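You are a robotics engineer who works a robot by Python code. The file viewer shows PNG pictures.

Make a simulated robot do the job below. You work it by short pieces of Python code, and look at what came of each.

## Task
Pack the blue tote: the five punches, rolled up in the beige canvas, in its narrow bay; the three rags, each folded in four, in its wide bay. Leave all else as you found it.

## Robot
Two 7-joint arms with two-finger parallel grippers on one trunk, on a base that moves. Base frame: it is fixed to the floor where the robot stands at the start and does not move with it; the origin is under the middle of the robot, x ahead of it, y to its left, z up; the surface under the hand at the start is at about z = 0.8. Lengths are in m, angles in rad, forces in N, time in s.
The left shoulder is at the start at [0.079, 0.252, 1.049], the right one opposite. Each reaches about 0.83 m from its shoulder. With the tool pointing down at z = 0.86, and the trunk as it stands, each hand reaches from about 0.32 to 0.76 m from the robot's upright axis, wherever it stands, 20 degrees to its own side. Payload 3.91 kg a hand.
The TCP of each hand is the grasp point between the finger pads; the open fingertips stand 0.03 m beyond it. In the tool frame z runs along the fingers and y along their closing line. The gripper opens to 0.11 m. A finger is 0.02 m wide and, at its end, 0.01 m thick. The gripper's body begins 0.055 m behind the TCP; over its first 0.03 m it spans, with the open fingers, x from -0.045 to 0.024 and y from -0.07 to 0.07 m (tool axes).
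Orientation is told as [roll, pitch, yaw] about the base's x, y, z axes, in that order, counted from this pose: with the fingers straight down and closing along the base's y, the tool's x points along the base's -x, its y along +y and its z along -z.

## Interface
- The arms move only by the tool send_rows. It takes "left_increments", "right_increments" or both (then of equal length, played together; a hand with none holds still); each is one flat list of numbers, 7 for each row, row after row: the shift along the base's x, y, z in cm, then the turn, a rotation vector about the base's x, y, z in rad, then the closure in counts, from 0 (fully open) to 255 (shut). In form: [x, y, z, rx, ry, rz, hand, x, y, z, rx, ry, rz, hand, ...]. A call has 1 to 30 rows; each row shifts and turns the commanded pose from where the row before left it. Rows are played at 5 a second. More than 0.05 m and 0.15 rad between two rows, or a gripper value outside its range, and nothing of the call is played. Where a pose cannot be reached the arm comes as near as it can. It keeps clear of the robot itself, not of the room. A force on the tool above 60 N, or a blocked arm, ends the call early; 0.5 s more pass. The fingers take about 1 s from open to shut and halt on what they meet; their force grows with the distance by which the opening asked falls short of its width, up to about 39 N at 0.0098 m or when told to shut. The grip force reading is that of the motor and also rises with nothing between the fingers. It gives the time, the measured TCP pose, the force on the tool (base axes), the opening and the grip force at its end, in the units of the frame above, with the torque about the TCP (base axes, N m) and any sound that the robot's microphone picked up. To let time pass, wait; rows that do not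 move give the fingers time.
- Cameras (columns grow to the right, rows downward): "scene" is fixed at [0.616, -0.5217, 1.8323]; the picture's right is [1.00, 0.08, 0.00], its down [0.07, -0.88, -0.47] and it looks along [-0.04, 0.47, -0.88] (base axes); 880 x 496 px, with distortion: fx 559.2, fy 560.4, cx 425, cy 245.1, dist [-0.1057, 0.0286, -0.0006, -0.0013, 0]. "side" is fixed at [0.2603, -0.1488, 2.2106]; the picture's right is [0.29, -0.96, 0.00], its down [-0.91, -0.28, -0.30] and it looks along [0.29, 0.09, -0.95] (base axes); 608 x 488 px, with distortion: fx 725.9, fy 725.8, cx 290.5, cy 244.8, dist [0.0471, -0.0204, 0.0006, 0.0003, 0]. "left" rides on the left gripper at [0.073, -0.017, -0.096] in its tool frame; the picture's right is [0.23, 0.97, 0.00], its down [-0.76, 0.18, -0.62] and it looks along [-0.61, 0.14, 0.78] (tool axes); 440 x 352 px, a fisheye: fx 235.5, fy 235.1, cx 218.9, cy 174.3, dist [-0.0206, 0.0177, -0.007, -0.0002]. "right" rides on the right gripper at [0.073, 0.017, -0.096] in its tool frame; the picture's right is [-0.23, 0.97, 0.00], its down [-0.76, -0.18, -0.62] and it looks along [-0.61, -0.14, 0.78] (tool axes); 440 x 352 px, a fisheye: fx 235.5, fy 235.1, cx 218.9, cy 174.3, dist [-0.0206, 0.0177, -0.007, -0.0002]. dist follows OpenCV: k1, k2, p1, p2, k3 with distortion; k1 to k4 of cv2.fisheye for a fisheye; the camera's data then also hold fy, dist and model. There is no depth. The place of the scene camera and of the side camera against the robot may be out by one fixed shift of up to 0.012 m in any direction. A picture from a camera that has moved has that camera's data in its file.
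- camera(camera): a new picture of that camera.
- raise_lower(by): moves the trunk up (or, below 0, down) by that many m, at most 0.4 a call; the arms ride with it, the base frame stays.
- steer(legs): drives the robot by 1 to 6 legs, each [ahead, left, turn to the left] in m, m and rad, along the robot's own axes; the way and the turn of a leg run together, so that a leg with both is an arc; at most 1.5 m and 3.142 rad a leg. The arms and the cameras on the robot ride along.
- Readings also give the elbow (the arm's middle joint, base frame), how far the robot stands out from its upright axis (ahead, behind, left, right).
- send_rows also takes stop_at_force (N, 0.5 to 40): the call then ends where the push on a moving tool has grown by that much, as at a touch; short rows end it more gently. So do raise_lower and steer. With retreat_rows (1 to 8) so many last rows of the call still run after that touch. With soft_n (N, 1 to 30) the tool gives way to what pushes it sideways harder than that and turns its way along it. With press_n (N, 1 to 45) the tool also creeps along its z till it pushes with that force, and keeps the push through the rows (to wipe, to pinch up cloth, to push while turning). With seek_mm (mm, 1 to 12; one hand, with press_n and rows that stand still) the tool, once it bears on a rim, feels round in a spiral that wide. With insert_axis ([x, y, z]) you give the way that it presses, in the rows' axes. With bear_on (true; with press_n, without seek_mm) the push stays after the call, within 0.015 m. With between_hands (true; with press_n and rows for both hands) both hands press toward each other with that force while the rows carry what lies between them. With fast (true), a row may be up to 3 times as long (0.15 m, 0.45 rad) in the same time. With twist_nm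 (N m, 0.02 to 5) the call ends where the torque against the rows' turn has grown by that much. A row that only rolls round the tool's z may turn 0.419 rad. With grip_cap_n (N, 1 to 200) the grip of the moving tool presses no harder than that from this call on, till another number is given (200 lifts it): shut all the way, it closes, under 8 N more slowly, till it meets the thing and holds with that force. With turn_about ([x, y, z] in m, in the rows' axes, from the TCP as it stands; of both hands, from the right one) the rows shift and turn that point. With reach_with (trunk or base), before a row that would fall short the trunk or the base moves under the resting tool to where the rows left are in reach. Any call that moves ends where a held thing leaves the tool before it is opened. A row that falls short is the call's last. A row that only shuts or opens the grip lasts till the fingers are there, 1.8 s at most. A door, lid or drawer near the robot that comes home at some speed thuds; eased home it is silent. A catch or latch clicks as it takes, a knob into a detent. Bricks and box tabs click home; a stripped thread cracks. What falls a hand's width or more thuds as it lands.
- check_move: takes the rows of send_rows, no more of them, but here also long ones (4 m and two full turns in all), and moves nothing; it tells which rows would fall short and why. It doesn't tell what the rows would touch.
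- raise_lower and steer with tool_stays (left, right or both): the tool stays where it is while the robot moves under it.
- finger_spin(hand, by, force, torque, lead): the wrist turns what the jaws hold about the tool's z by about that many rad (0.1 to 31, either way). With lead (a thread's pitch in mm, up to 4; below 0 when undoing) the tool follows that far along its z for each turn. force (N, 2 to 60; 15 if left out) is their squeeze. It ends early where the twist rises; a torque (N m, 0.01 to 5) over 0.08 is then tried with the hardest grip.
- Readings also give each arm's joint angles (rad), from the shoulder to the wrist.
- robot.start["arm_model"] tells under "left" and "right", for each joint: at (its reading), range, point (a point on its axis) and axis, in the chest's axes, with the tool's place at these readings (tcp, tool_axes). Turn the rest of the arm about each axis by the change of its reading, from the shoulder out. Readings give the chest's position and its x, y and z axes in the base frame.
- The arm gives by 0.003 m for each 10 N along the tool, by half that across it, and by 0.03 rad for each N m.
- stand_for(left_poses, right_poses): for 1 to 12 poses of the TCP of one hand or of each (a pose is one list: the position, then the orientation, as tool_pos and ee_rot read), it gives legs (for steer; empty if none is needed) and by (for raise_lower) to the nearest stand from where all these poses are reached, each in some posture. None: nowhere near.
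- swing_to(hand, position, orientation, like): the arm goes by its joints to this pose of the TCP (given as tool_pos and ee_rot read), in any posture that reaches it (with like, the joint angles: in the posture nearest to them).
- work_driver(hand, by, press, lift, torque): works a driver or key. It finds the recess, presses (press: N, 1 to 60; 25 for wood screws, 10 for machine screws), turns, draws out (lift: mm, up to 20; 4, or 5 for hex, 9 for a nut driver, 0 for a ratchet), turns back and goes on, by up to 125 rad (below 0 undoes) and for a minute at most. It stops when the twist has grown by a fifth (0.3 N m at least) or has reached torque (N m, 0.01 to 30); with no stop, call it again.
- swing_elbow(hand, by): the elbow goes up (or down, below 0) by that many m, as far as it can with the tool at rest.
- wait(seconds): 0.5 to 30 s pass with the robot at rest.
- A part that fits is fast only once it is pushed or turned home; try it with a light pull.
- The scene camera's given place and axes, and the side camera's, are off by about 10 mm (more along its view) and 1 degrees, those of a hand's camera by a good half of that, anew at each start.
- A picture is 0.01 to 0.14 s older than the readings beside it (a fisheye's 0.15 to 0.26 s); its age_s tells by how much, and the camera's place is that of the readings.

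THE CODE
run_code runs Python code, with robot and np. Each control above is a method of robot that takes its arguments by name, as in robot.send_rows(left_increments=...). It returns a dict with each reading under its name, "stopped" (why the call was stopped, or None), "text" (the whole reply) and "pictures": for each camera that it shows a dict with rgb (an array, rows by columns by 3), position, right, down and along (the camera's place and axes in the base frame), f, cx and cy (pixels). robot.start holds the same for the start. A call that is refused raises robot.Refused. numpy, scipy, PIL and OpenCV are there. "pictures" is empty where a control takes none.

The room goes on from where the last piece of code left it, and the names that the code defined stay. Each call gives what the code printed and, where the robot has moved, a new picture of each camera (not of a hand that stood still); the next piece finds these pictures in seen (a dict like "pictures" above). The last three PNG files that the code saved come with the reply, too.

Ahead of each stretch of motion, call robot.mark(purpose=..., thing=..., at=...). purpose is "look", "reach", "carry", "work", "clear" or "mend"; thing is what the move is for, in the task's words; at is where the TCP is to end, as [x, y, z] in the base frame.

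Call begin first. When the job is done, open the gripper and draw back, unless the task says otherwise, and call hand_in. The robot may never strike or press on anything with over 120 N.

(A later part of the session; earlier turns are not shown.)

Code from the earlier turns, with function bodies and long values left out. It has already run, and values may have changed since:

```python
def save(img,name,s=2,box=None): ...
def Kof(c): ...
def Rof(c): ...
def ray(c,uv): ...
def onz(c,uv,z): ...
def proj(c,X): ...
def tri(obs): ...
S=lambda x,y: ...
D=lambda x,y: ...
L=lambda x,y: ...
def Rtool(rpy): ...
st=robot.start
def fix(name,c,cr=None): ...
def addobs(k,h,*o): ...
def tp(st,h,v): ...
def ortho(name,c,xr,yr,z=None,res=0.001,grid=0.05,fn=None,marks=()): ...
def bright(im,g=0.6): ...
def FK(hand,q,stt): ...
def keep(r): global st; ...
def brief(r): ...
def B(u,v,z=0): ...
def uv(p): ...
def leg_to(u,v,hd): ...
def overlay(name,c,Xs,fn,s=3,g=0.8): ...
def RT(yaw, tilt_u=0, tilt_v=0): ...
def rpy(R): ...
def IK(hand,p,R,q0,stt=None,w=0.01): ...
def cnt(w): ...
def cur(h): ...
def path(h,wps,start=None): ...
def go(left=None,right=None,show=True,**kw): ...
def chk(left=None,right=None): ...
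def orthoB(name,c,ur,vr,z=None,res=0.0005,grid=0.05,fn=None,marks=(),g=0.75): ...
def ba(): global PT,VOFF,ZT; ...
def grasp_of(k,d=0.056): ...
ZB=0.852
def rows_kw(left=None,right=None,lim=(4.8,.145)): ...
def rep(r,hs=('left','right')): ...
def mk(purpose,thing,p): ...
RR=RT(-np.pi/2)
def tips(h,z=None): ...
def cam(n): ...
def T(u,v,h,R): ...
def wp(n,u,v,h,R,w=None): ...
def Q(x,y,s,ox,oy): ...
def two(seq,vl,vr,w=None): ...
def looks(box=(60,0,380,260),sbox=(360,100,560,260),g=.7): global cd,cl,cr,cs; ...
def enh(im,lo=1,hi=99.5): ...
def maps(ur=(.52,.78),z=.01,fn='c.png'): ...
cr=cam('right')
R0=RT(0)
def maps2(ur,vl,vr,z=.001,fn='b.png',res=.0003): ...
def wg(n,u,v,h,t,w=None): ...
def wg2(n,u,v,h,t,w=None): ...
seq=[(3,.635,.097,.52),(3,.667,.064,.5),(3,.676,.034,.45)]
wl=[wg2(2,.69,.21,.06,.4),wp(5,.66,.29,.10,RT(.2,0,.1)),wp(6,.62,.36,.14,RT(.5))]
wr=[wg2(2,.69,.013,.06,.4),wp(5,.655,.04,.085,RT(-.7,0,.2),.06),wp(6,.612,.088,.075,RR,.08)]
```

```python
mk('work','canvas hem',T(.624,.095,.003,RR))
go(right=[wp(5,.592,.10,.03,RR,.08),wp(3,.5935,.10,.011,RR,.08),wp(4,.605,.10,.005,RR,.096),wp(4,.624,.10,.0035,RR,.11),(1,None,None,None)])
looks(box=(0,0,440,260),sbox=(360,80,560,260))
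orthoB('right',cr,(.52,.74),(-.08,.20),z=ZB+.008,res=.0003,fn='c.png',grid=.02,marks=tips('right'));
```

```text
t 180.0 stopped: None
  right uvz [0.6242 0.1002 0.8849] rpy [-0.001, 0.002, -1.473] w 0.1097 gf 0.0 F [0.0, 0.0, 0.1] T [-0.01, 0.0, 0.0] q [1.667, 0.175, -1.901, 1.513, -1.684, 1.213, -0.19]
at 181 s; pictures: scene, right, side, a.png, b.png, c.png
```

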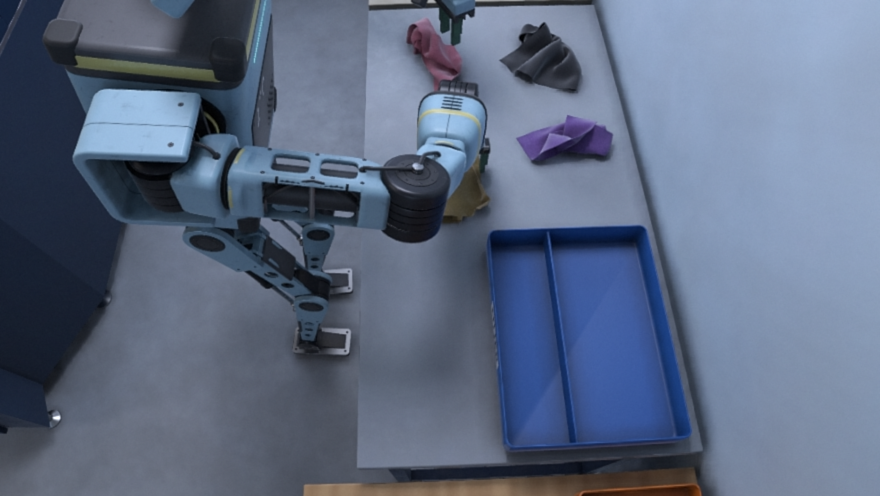

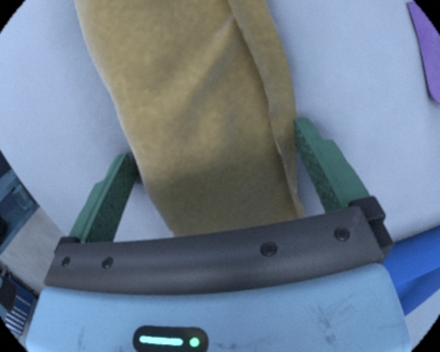

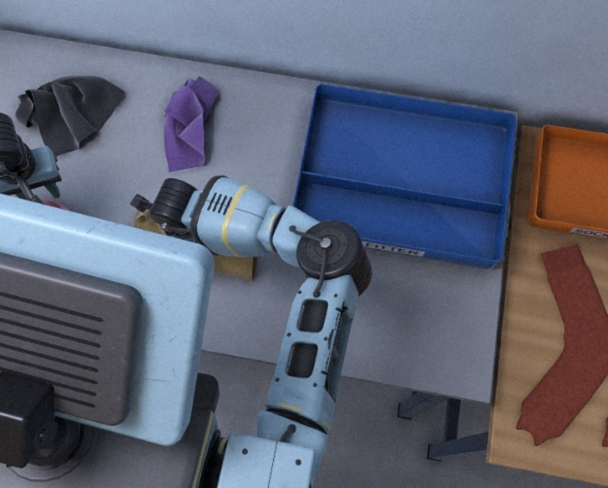

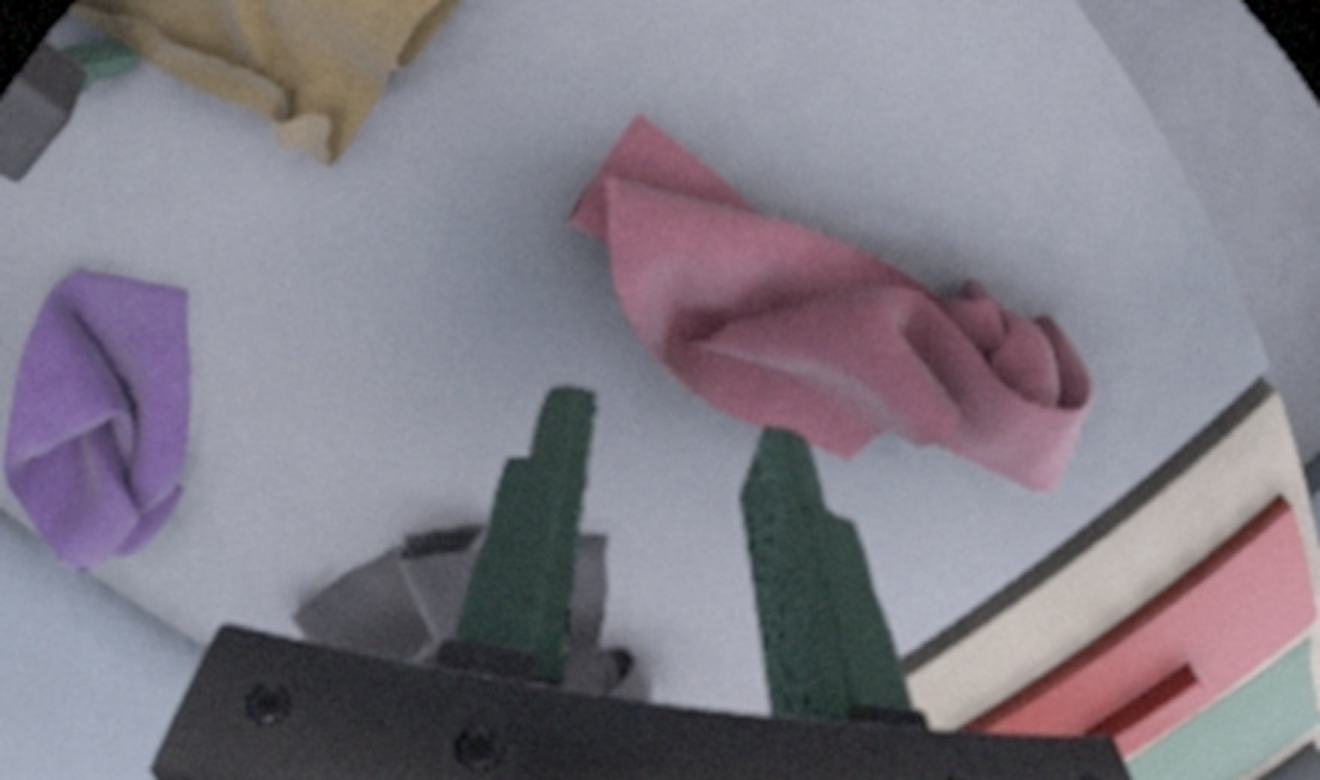

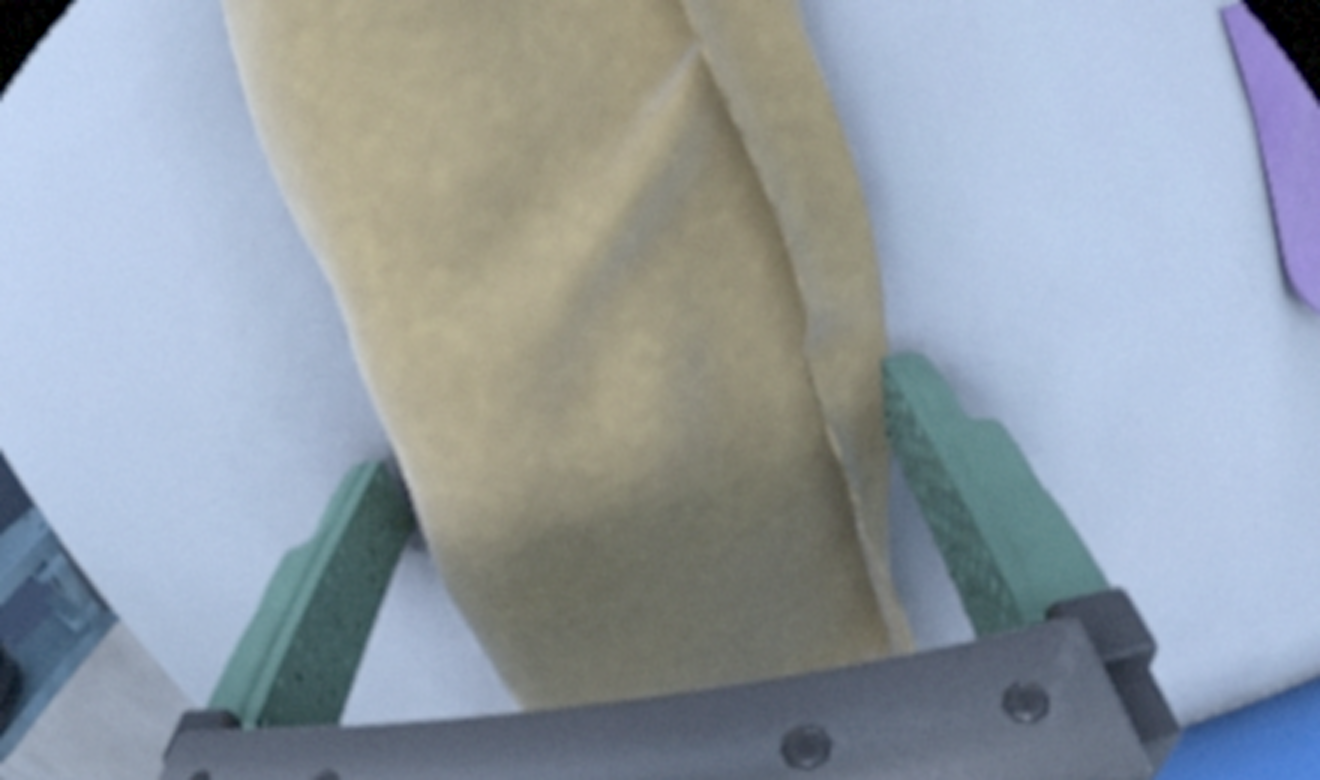

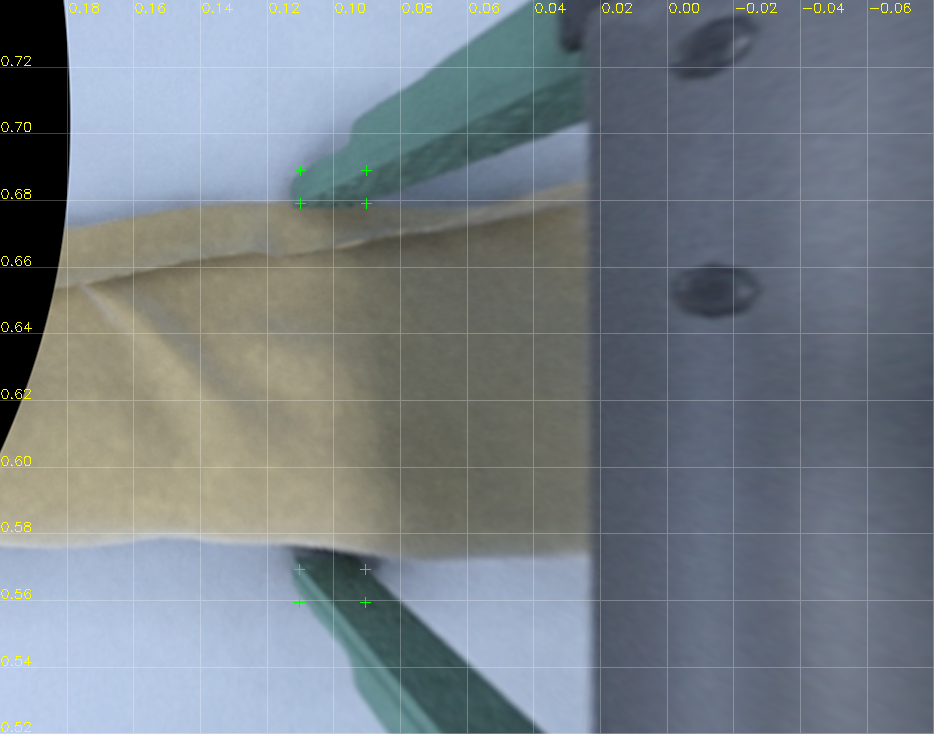

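```python
cr=cam('right'); cs=cam('scene'); cd=cam('side'); cl=cam('left')
save(cr['rgb'],'a.png',2)
save(cs['rgb'],'b.png',1.5)
save(cd['rgb'],'c.png',2)
rep(st)
```

```text
t 180.0 stopped: None
  left uvz [0.6203 0.3594 1.0218] rpy [-0.004, 0.0, 0.598] w 0.0343 gf 0.0 F [0.1, -0.1, -0.3] T [0.01, 0.02, 0.0] q [2.11, 0.873, -2.051, 1.953, -1.468, 1.276, -1.625]
  right uvz [0.6242 0.1002 0.8849] rpy [-0.001, 0.002, -1.473] w 0.1097 gf 0.0 F [0.0, 0.0, 0.1] T [-0.01, 0.0, 0.0] q [1.667, 0.175, -1.901, 1.513, -1.684, 1.213, -0.19]
at 181 s; pictures: a.png, b.png, c.png
```

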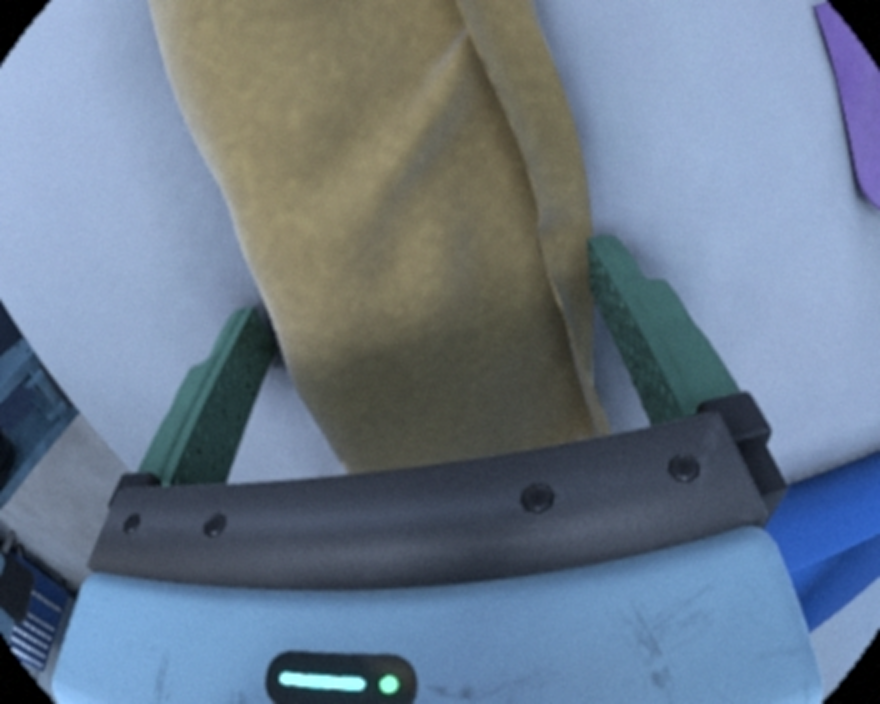

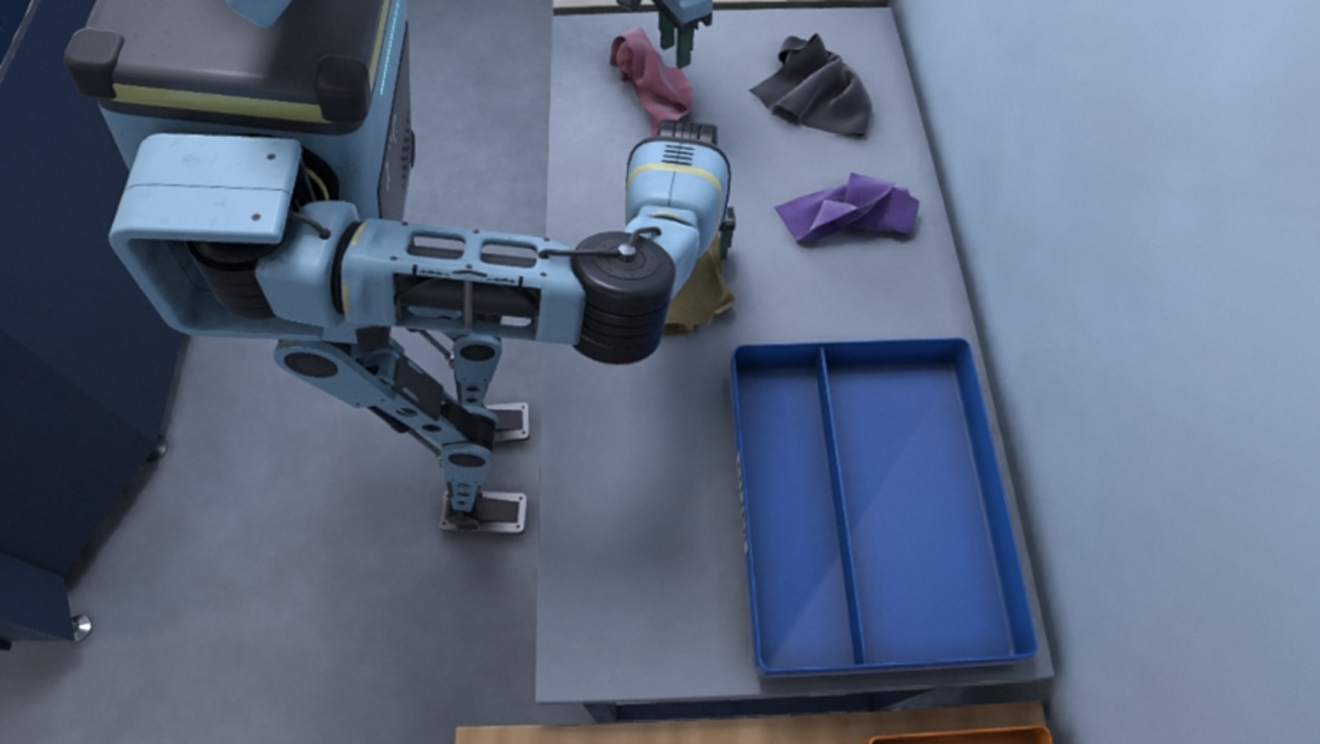

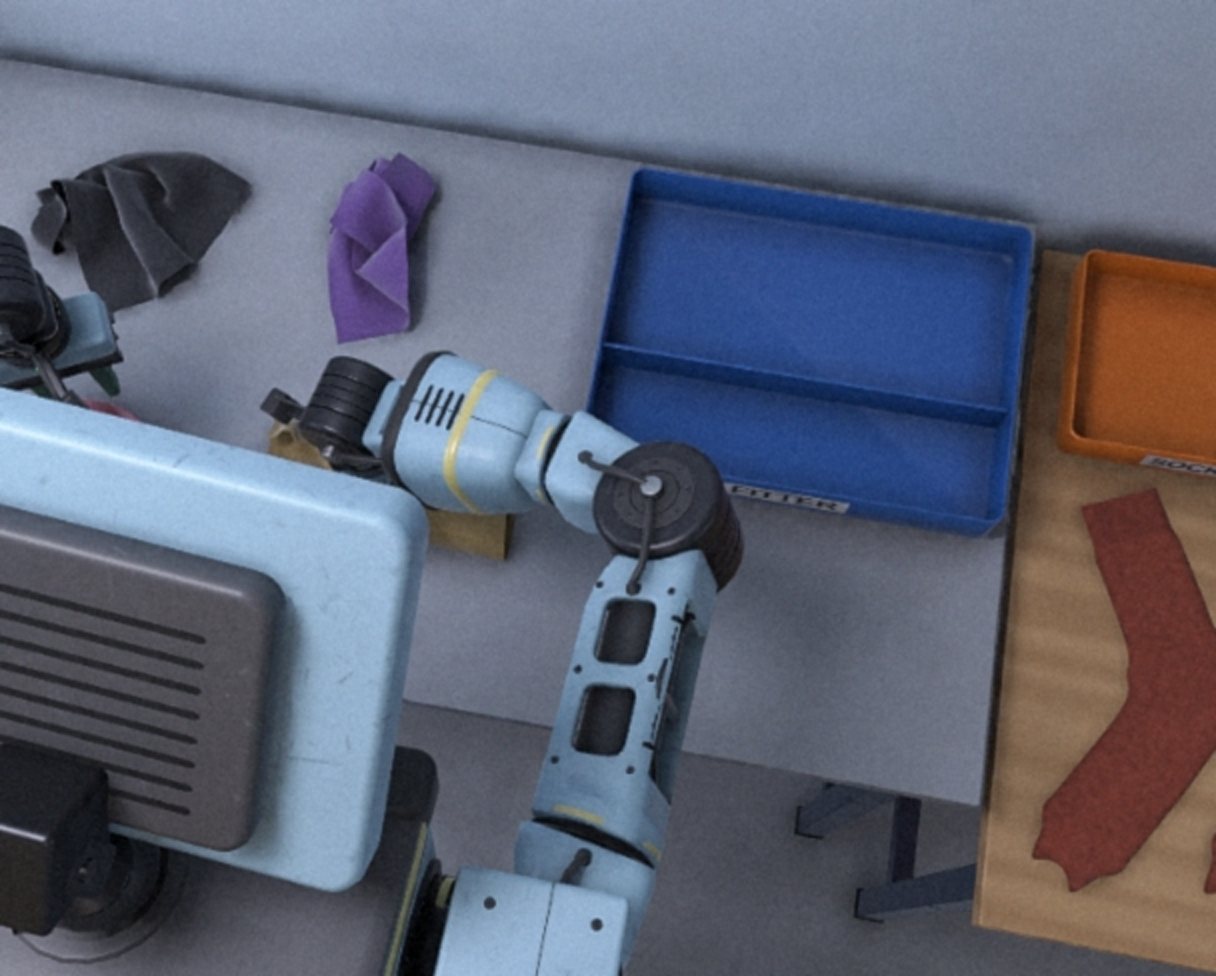

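```python
mk('reach','the beige canvas with the five punches',T(0.603,0.094,0.004,RR))
r=go(right=[wp(2,0.620,0.099,0.030,RR,0.108),
            wp(3,0.605,0.095,0.030,RR,0.078),
            wp(3,0.604,0.094,0.004,RR,0.078)])
save(cam('right')['rgb'],'a.png',2)
r=go(right=[wp(2,0.603,0.094,0.004,RR,0.0),wp(3,0.603,0.094,0.004,RR,0.0)],grip_cap_n=10)
save(cam('right')['rgb'],'b.png',2)
save(cam('left')['rgb'],'c.png',2)
```

```text
t 182.5 stopped: None
  right uvz [0.6039 0.0938 0.8863] rpy [0.004, 0.004, -1.473] w 0.078 gf 0.0 F [-0.5, -0.2, 0.6] T [0.01, -0.06, 0.01] q [1.672, 0.209, -1.908, 1.614, -1.719, 1.215, -0.117]
t 184.0 stopped: None
  right uvz [0.6041 0.0942 0.8862] rpy [-0.005, -0.003, -1.468] w 0.058 gf 2.5 F [1.3, -0.2, 0.4] T [0.02, 0.05, 0.01] q [1.688, 0.201, -1.923, 1.606, -1.695, 1.208, -0.127]
at 184 s; pictures: scene, right, side, a.png, b.png, c.png
```

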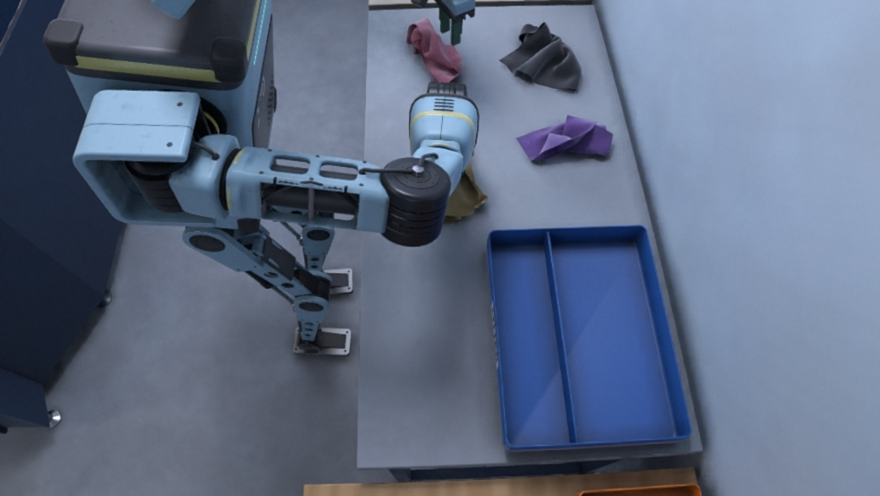

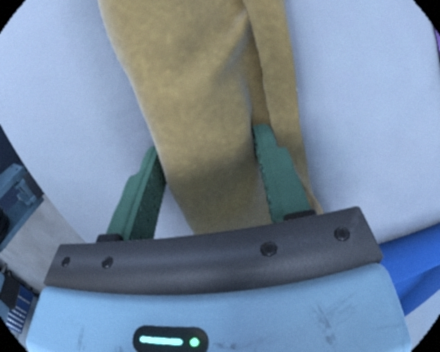

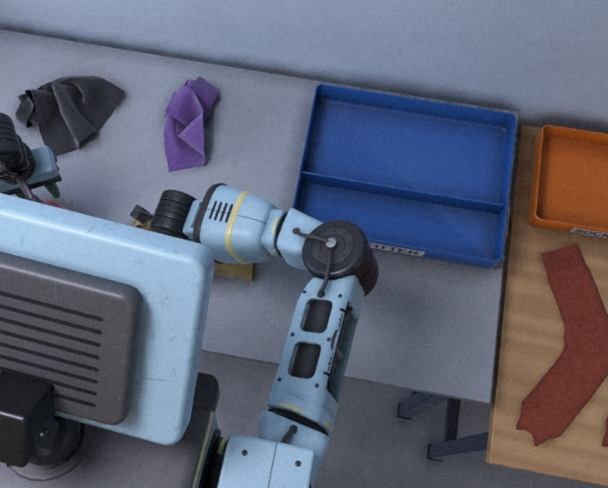

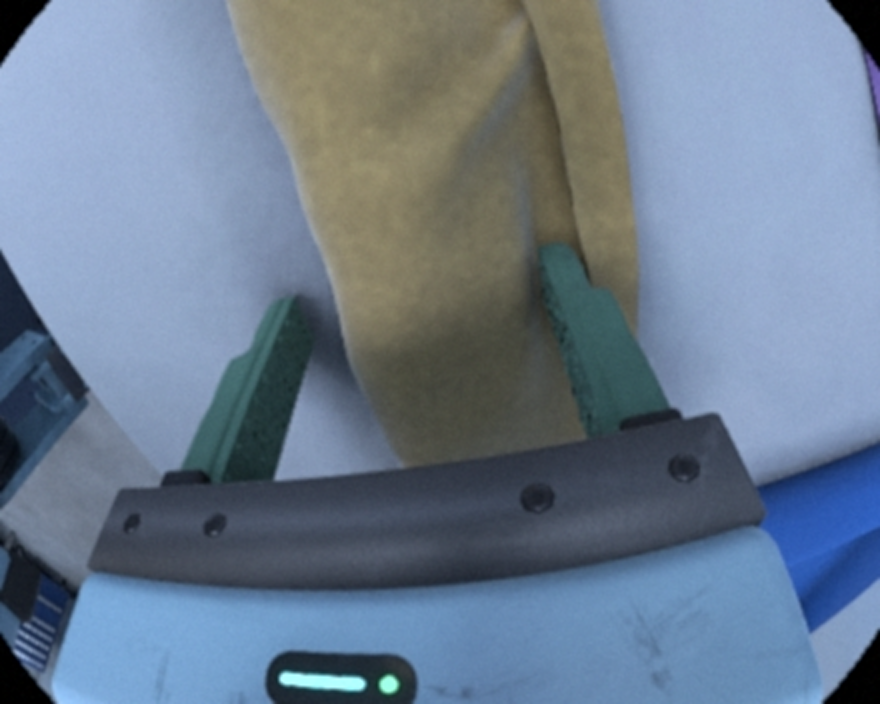

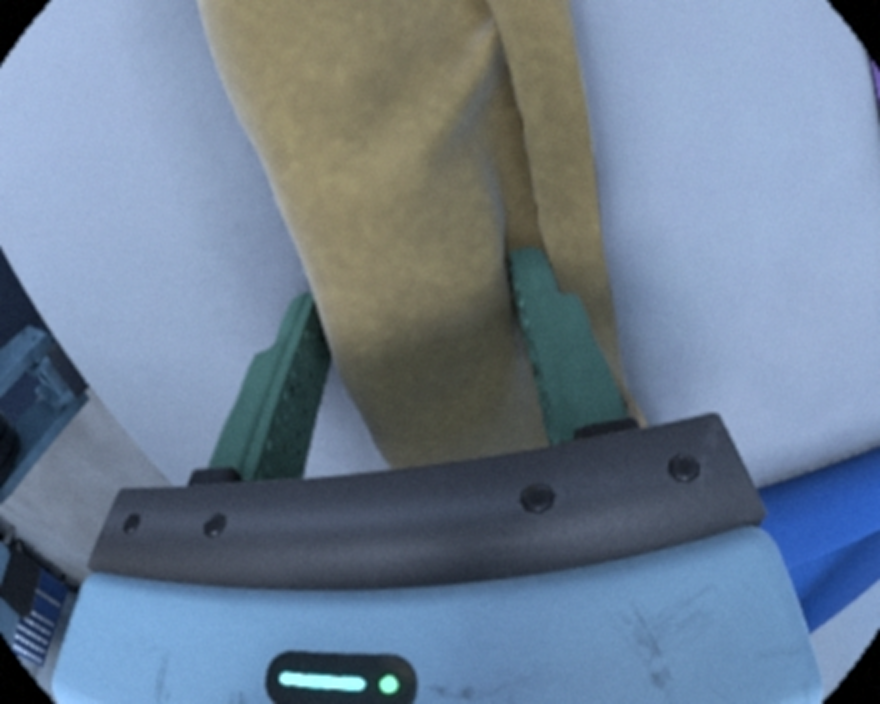

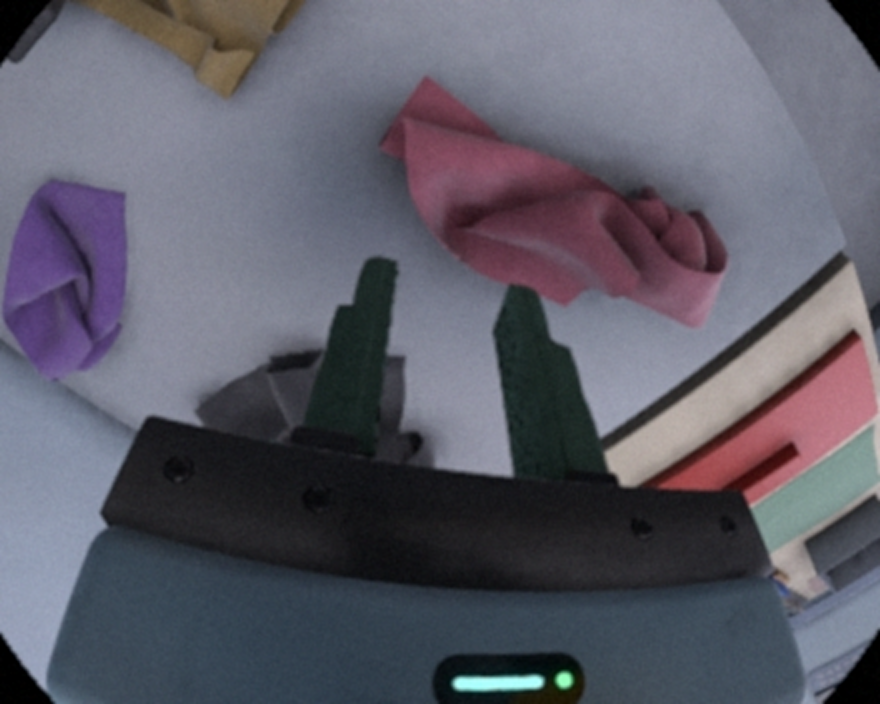

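```python
r=keep(robot.wait(seconds=0.8)); rep(r,['right'])
print(r['text'][:1500])
save(cam('right')['rgb'],'a.png',2)
```

```text
t 185.1 stopped: None
  right uvz [0.6034 0.0941 0.8862] rpy [-0.004, -0.003, -1.468] w 0.0572 gf 8.3 F [1.7, -0.2, 0.8] T [0.04, -0.02, 0.0] q [1.688, 0.201, -1.925, 1.611, -1.7, 1.206, -0.122]
time: 185.1
left_tool_pos: [0.5814, 0.4195, 1.0217]
left_ee_rot: [-0.004, 0.0, 0.598]
left_wrist_force: [-0.1, 0.2, -0.4]
left_mean force: [-0.09, 0.08, -0.37]
left_ft_torque: [-0.03, -0.01, -0.01]
left_width: 0.0343
left_grasp_force: 0.0
left_joint angles: [2.112, 0.874, -2.051, 1.955, -1.468, 1.278, -1.623]
left_elbow: [0.3781, 0.6371, 1.2971]
right_tool_pos: [0.591, 0.1539, 0.8862]
right_ee_rot: [-0.004, -0.003, -1.468]
right_wrist_force: [1.7, -0.2, 0.8]
right_mean force: [1.8, -0.27, 0.79]
right_ft_torque: [0.04, -0.02, 0.0]
right_width: 0.0572
right_grasp_force: 8.3
right_joint angles: [1.688, 0.201, -1.925, 1.611, -1.7, 1.206, -0.122]
right_elbow: [0.557, -0.1301, 1.1911]
trunk travel left (down, up): [-0.49, 0.024]
robot x, y, heading: [0.1775, 0.124, 0.102]
stands out: [0.48, 0.28, 0.56, 0.36]
chest position: [0.1818, 0.125, 1.2418]
chest axes: [[0.9696, 0.0964, -0.225], [-0.0989, 0.9951, 0.0], [0.2239, 0.0223, 0.9744]]
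at 185 s; pictures: scene, side, a.png
```

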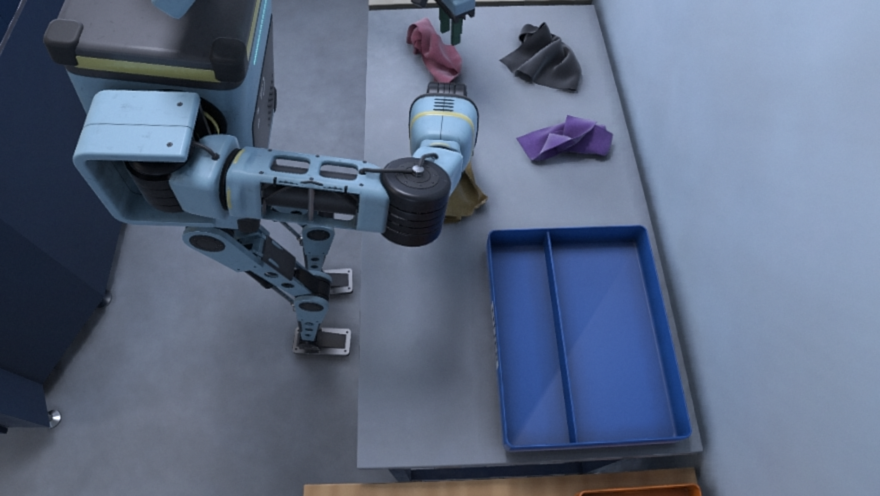

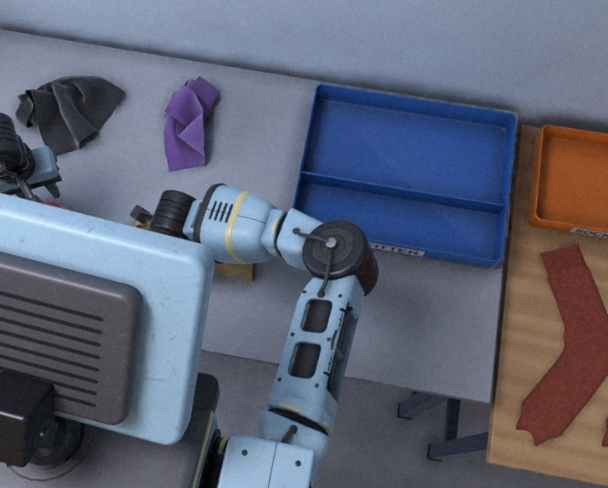

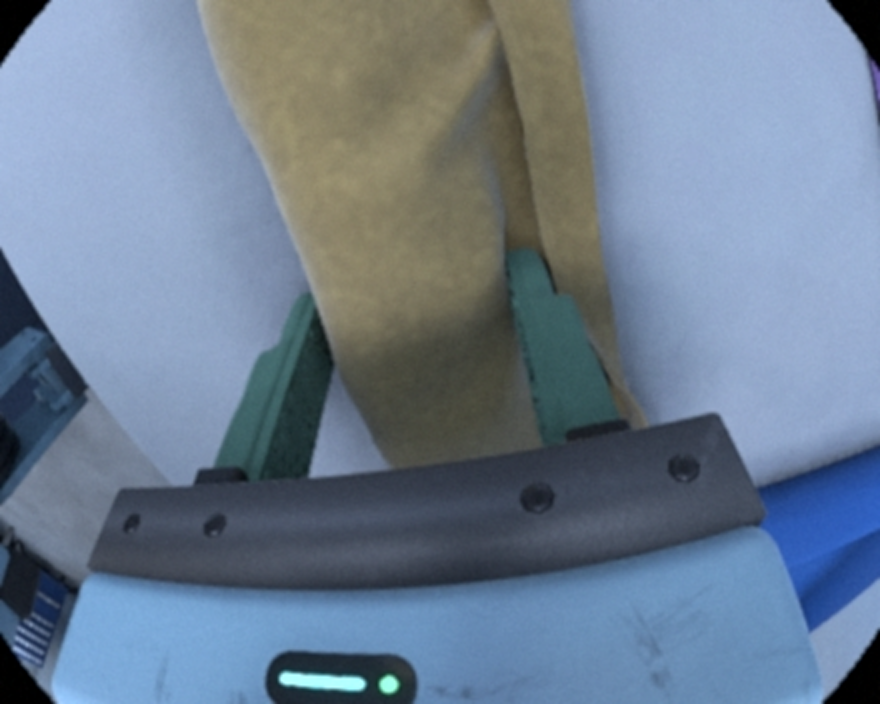

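```python
mk('carry','the beige canvas with the five punches',T(0.742,-0.27,0.008,RR))
r=go(right=[wp(3,0.604,0.094,0.016,RR,0.0),wp(3,0.606,0.092,0.040,RR,0.0)])
save(cam('right')['rgb'],'a.png',2)
save(cam('left')['rgb'],'b.png',2)
save(cam('scene')['rgb'],'c.png',4,box=(380,130,560,270))
```

```text
t 186.7 stopped: stopped in row 6 (right hand): the held thing left the tool; the commanded pose is now the measured one
  right uvz [0.6058 0.0922 0.9211] rpy [-0.002, 0.0, -1.475] w 0.0429 gf 0.1 F [-0.1, -0.2, 0.0] T [0.02, -0.02, 0.0] q [1.744, 0.227, -1.885, 1.658, -1.653, 1.253, -0.115]
at 188 s; pictures: scene, right, side, a.png, b.png, c.png
```

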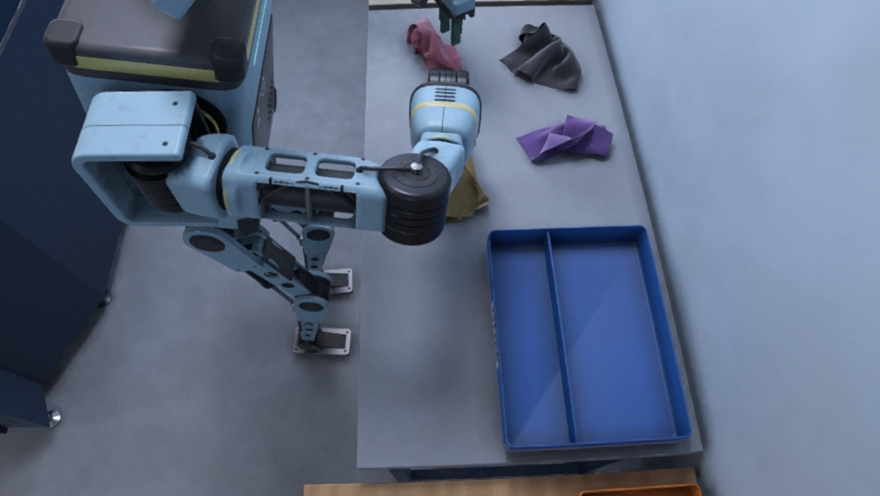

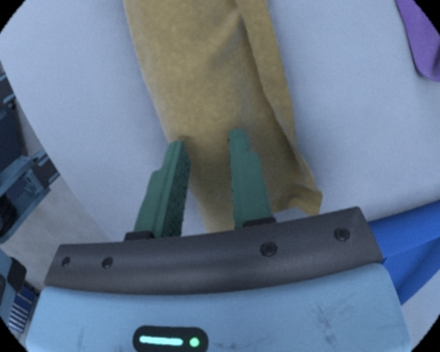

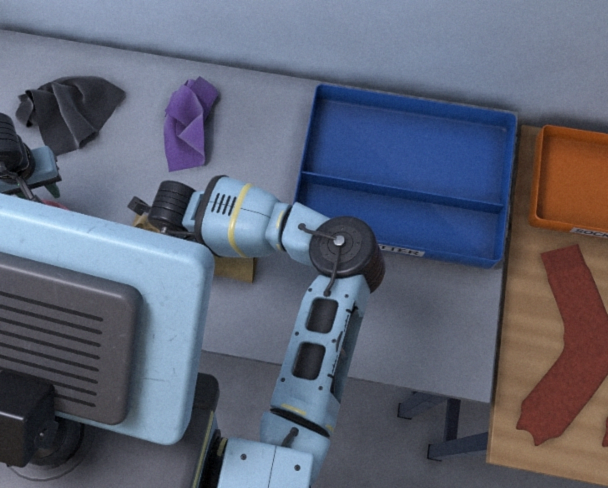

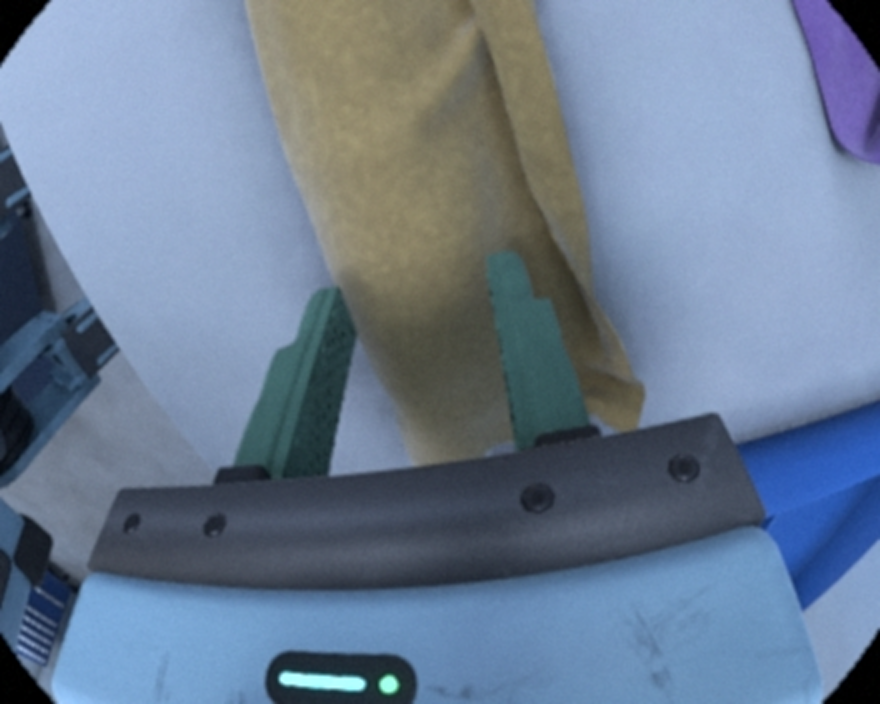

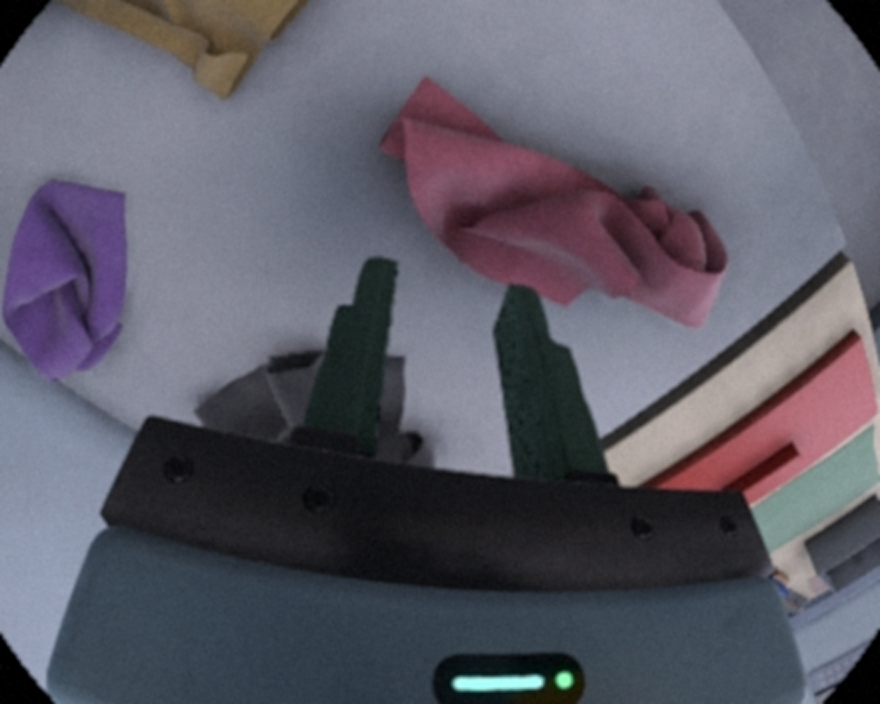

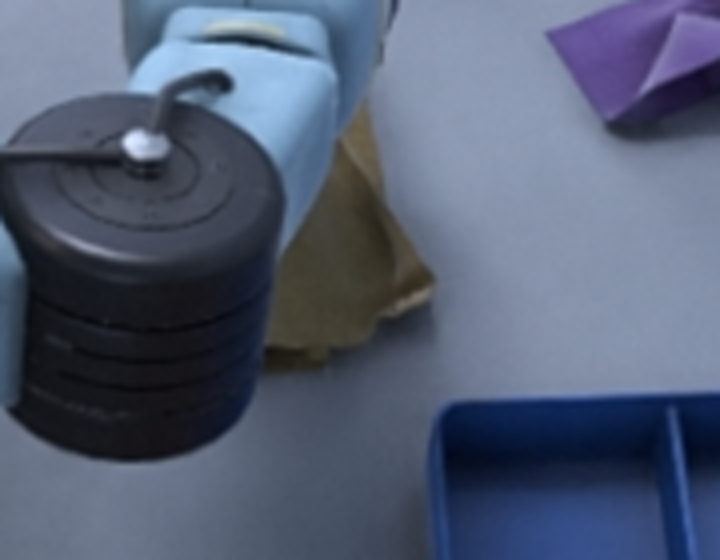

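```python
mk('mend','the beige canvas with the five punches',T(0.604,0.094,0.001,RR))
r=go(right=[wp(3,0.605,0.094,0.036,RR,0.078),
            wp(3,0.605,0.094,0.003,RR,0.078)],grip_cap_n=24)
r=go(right=[(3,None,None,0.078)],press_n=3)
save(cam('right')['rgb'],'a.png',2)
p,R=cur('right')[:2]
print(uv(p))
r=go(right=[(2,None,None,0.0),(7,None,None,0.0)])
save(cam('right')['rgb'],'b.png',2)
```

```text
t 189.7 stopped: None
  right uvz [0.6049 0.0941 0.8858] rpy [-0.002, -0.002, -1.475] w 0.0777 gf 0.1 F [-0.2, -0.7, 0.7] T [0.09, -0.01, 0.02] q [1.681, 0.204, -1.918, 1.606, -1.705, 1.21, -0.12]
t 190.7 stopped: None
  right uvz [0.6048 0.094  0.8844] rpy [0.002, 0.0, -1.475] w 0.0777 gf 0.0 F [-0.4, 0.0, 3.5] T [-0.02, -0.12, 0.0] q [1.677, 0.202, -1.92, 1.606, -1.712, 1.206, -0.119]
[0.6048 0.094  0.8844]
t 193.5 stopped: None
  right uvz [0.6048 0.0943 0.8849] rpy [0.005, 0.002, -1.468] w 0.0559 gf 21.6 F [-0.2, -0.7, 3.8] T [0.04, -0.04, 0.01] q [1.679, 0.204, -1.918, 1.609, -1.714, 1.204, -0.122]
at 194 s; pictures: scene, right, side, a.png, b.png
```

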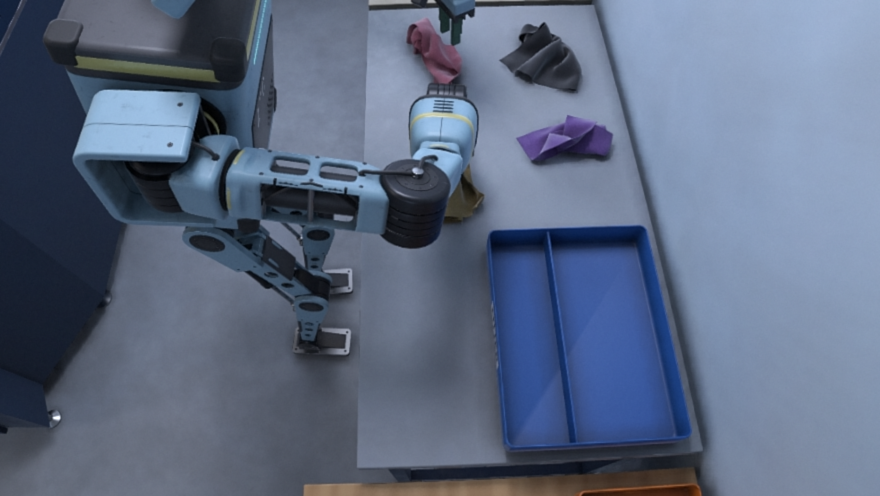

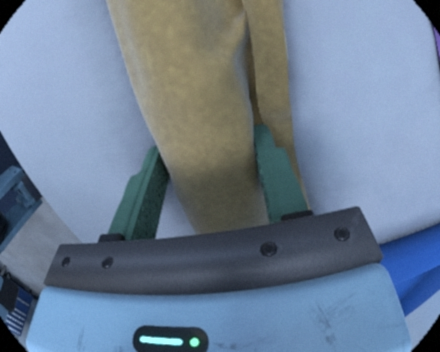

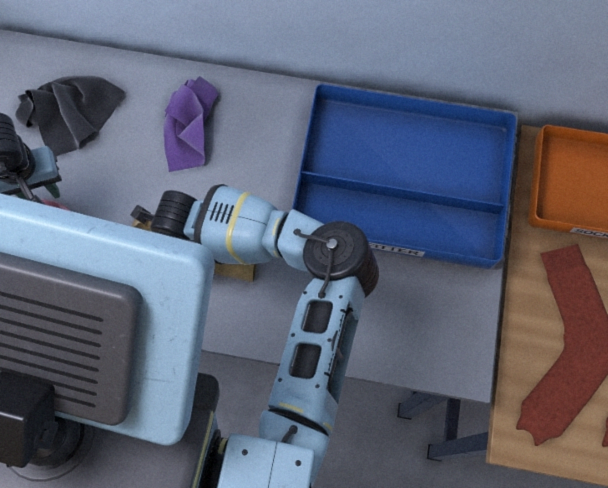

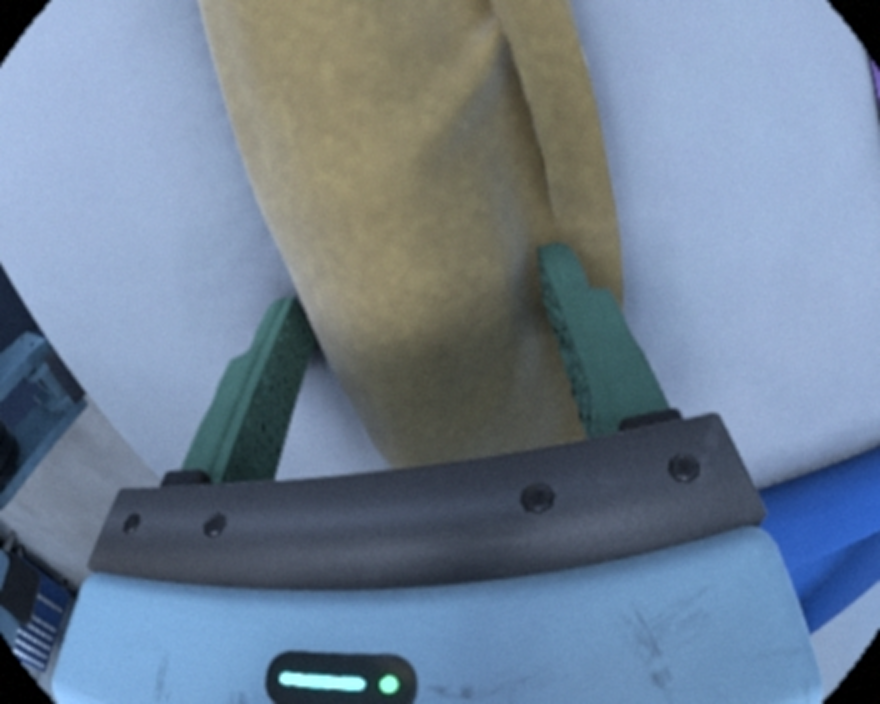

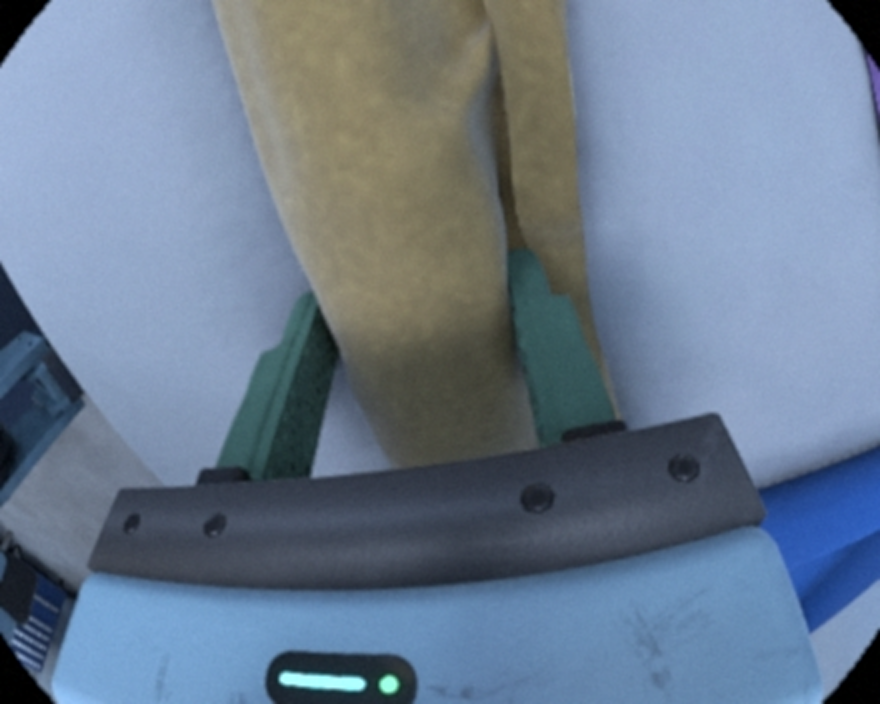

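```python
mk('carry','the beige canvas with the five punches',T(0.742,-0.27,0.008,RR))
r=go(right=[wp(4,0.605,0.094,0.009,RR,0.0),wp(2,0.605,0.094,0.009,RR,0.0)])
save(cam('right')['rgb'],'a.png',2)
```

```text
t 194.9 stopped: None
  right uvz [0.6053 0.0937 0.8906] rpy [-0.005, -0.005, -1.475] w 0.0426 gf 21.8 F [0.1, 0.4, 1.5] T [-0.07, 0.04, -0.01] q [1.688, 0.204, -1.911, 1.609, -1.695, 1.222, -0.122]
at 195 s; pictures: scene, right, side, a.png
```

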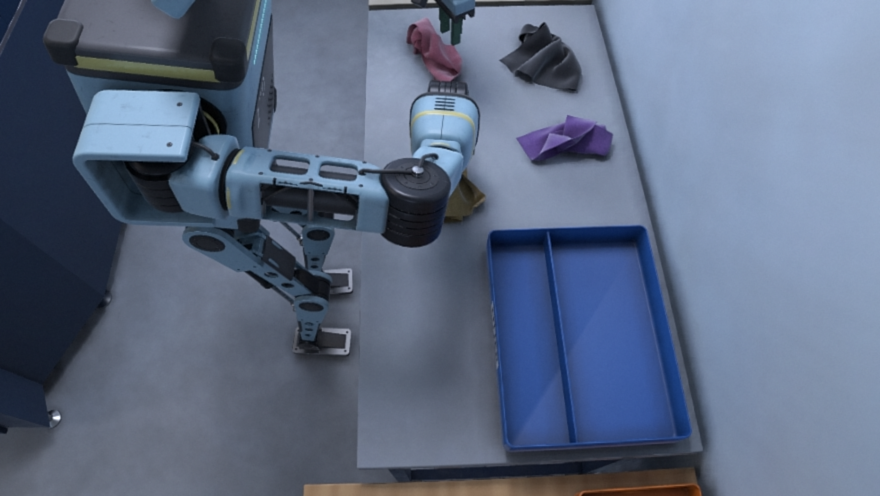

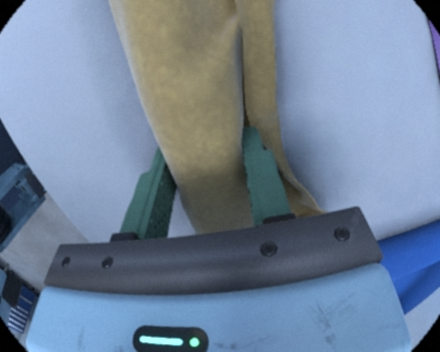

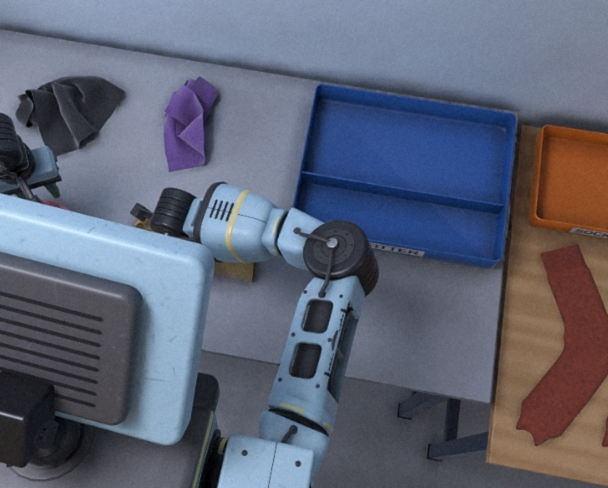

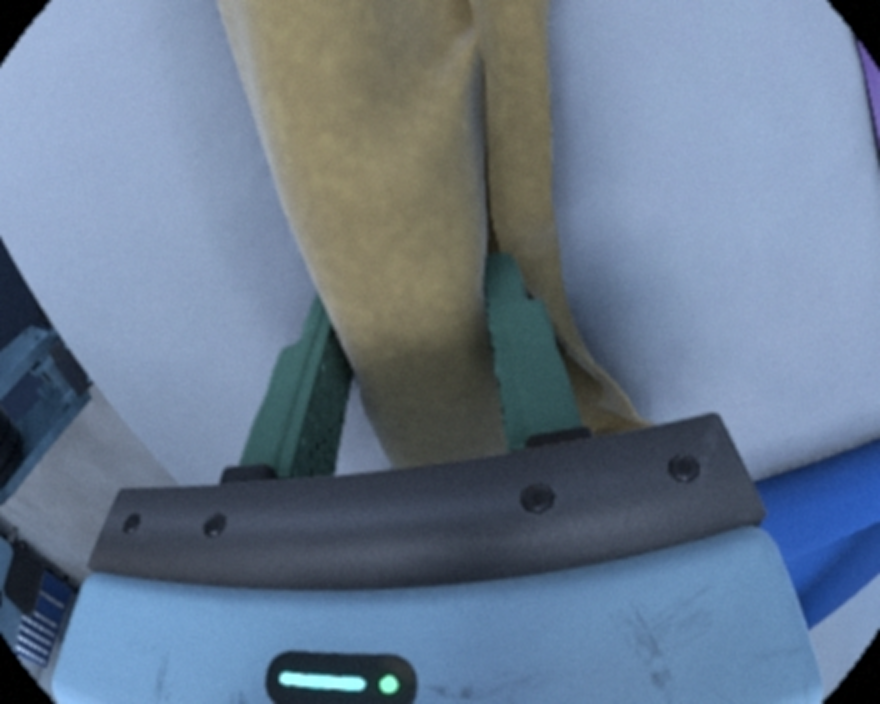

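```python
mk('mend','the beige canvas with the five punches',T(0.605,0.094,0.002,RR))
r=go(right=[wp(1,0.605,0.094,0.009,RR,0.048),wp(1,0.605,0.094,0.008,RR,0.048),wp(2,0.605,0.094,0.0015,RR,0.048)])
r=go(right=[(1,None,None,0.0),(3,None,None,0.0)],grip_cap_n=30)
save(cam('right')['rgb'],'a.png',2)
r=go(right=[wp(3,0.605,0.094,0.007,RR,0.0),wp(2,0.605,0.094,0.007,RR,0.0)])
save(cam('right')['rgb'],'b.png',2)
```

```text
t 196.1 stopped: None
  right uvz [0.605  0.0938 0.8842] rpy [0.002, 0.002, -1.47] w 0.0478 gf 0.7 F [-0.5, -0.9, 5.5] T [0.01, -0.03, -0.01] q [1.676, 0.206, -1.916, 1.607, -1.712, 1.204, -0.126]
t 197.3 stopped: None
  right uvz [0.605  0.0941 0.8841] rpy [0.002, 0.003, -1.47] w 0.0429 gf 26.3 F [-1.0, -0.7, 4.9] T [-0.01, 0.01, -0.01] q [1.676, 0.206, -1.916, 1.607, -1.714, 1.204, -0.124]
t 198.6 stopped: None
  right uvz [0.605  0.0938 0.8868] rpy [0.0, 0.003, -1.47] w 0.0426 gf 26.9 F [0.9, -0.1, -0.2] T [0.01, 0.01, 0.01] q [1.681, 0.208, -1.913, 1.613, -1.71, 1.208, -0.124]
at 199 s; pictures: scene, right, side, a.png, b.png
```

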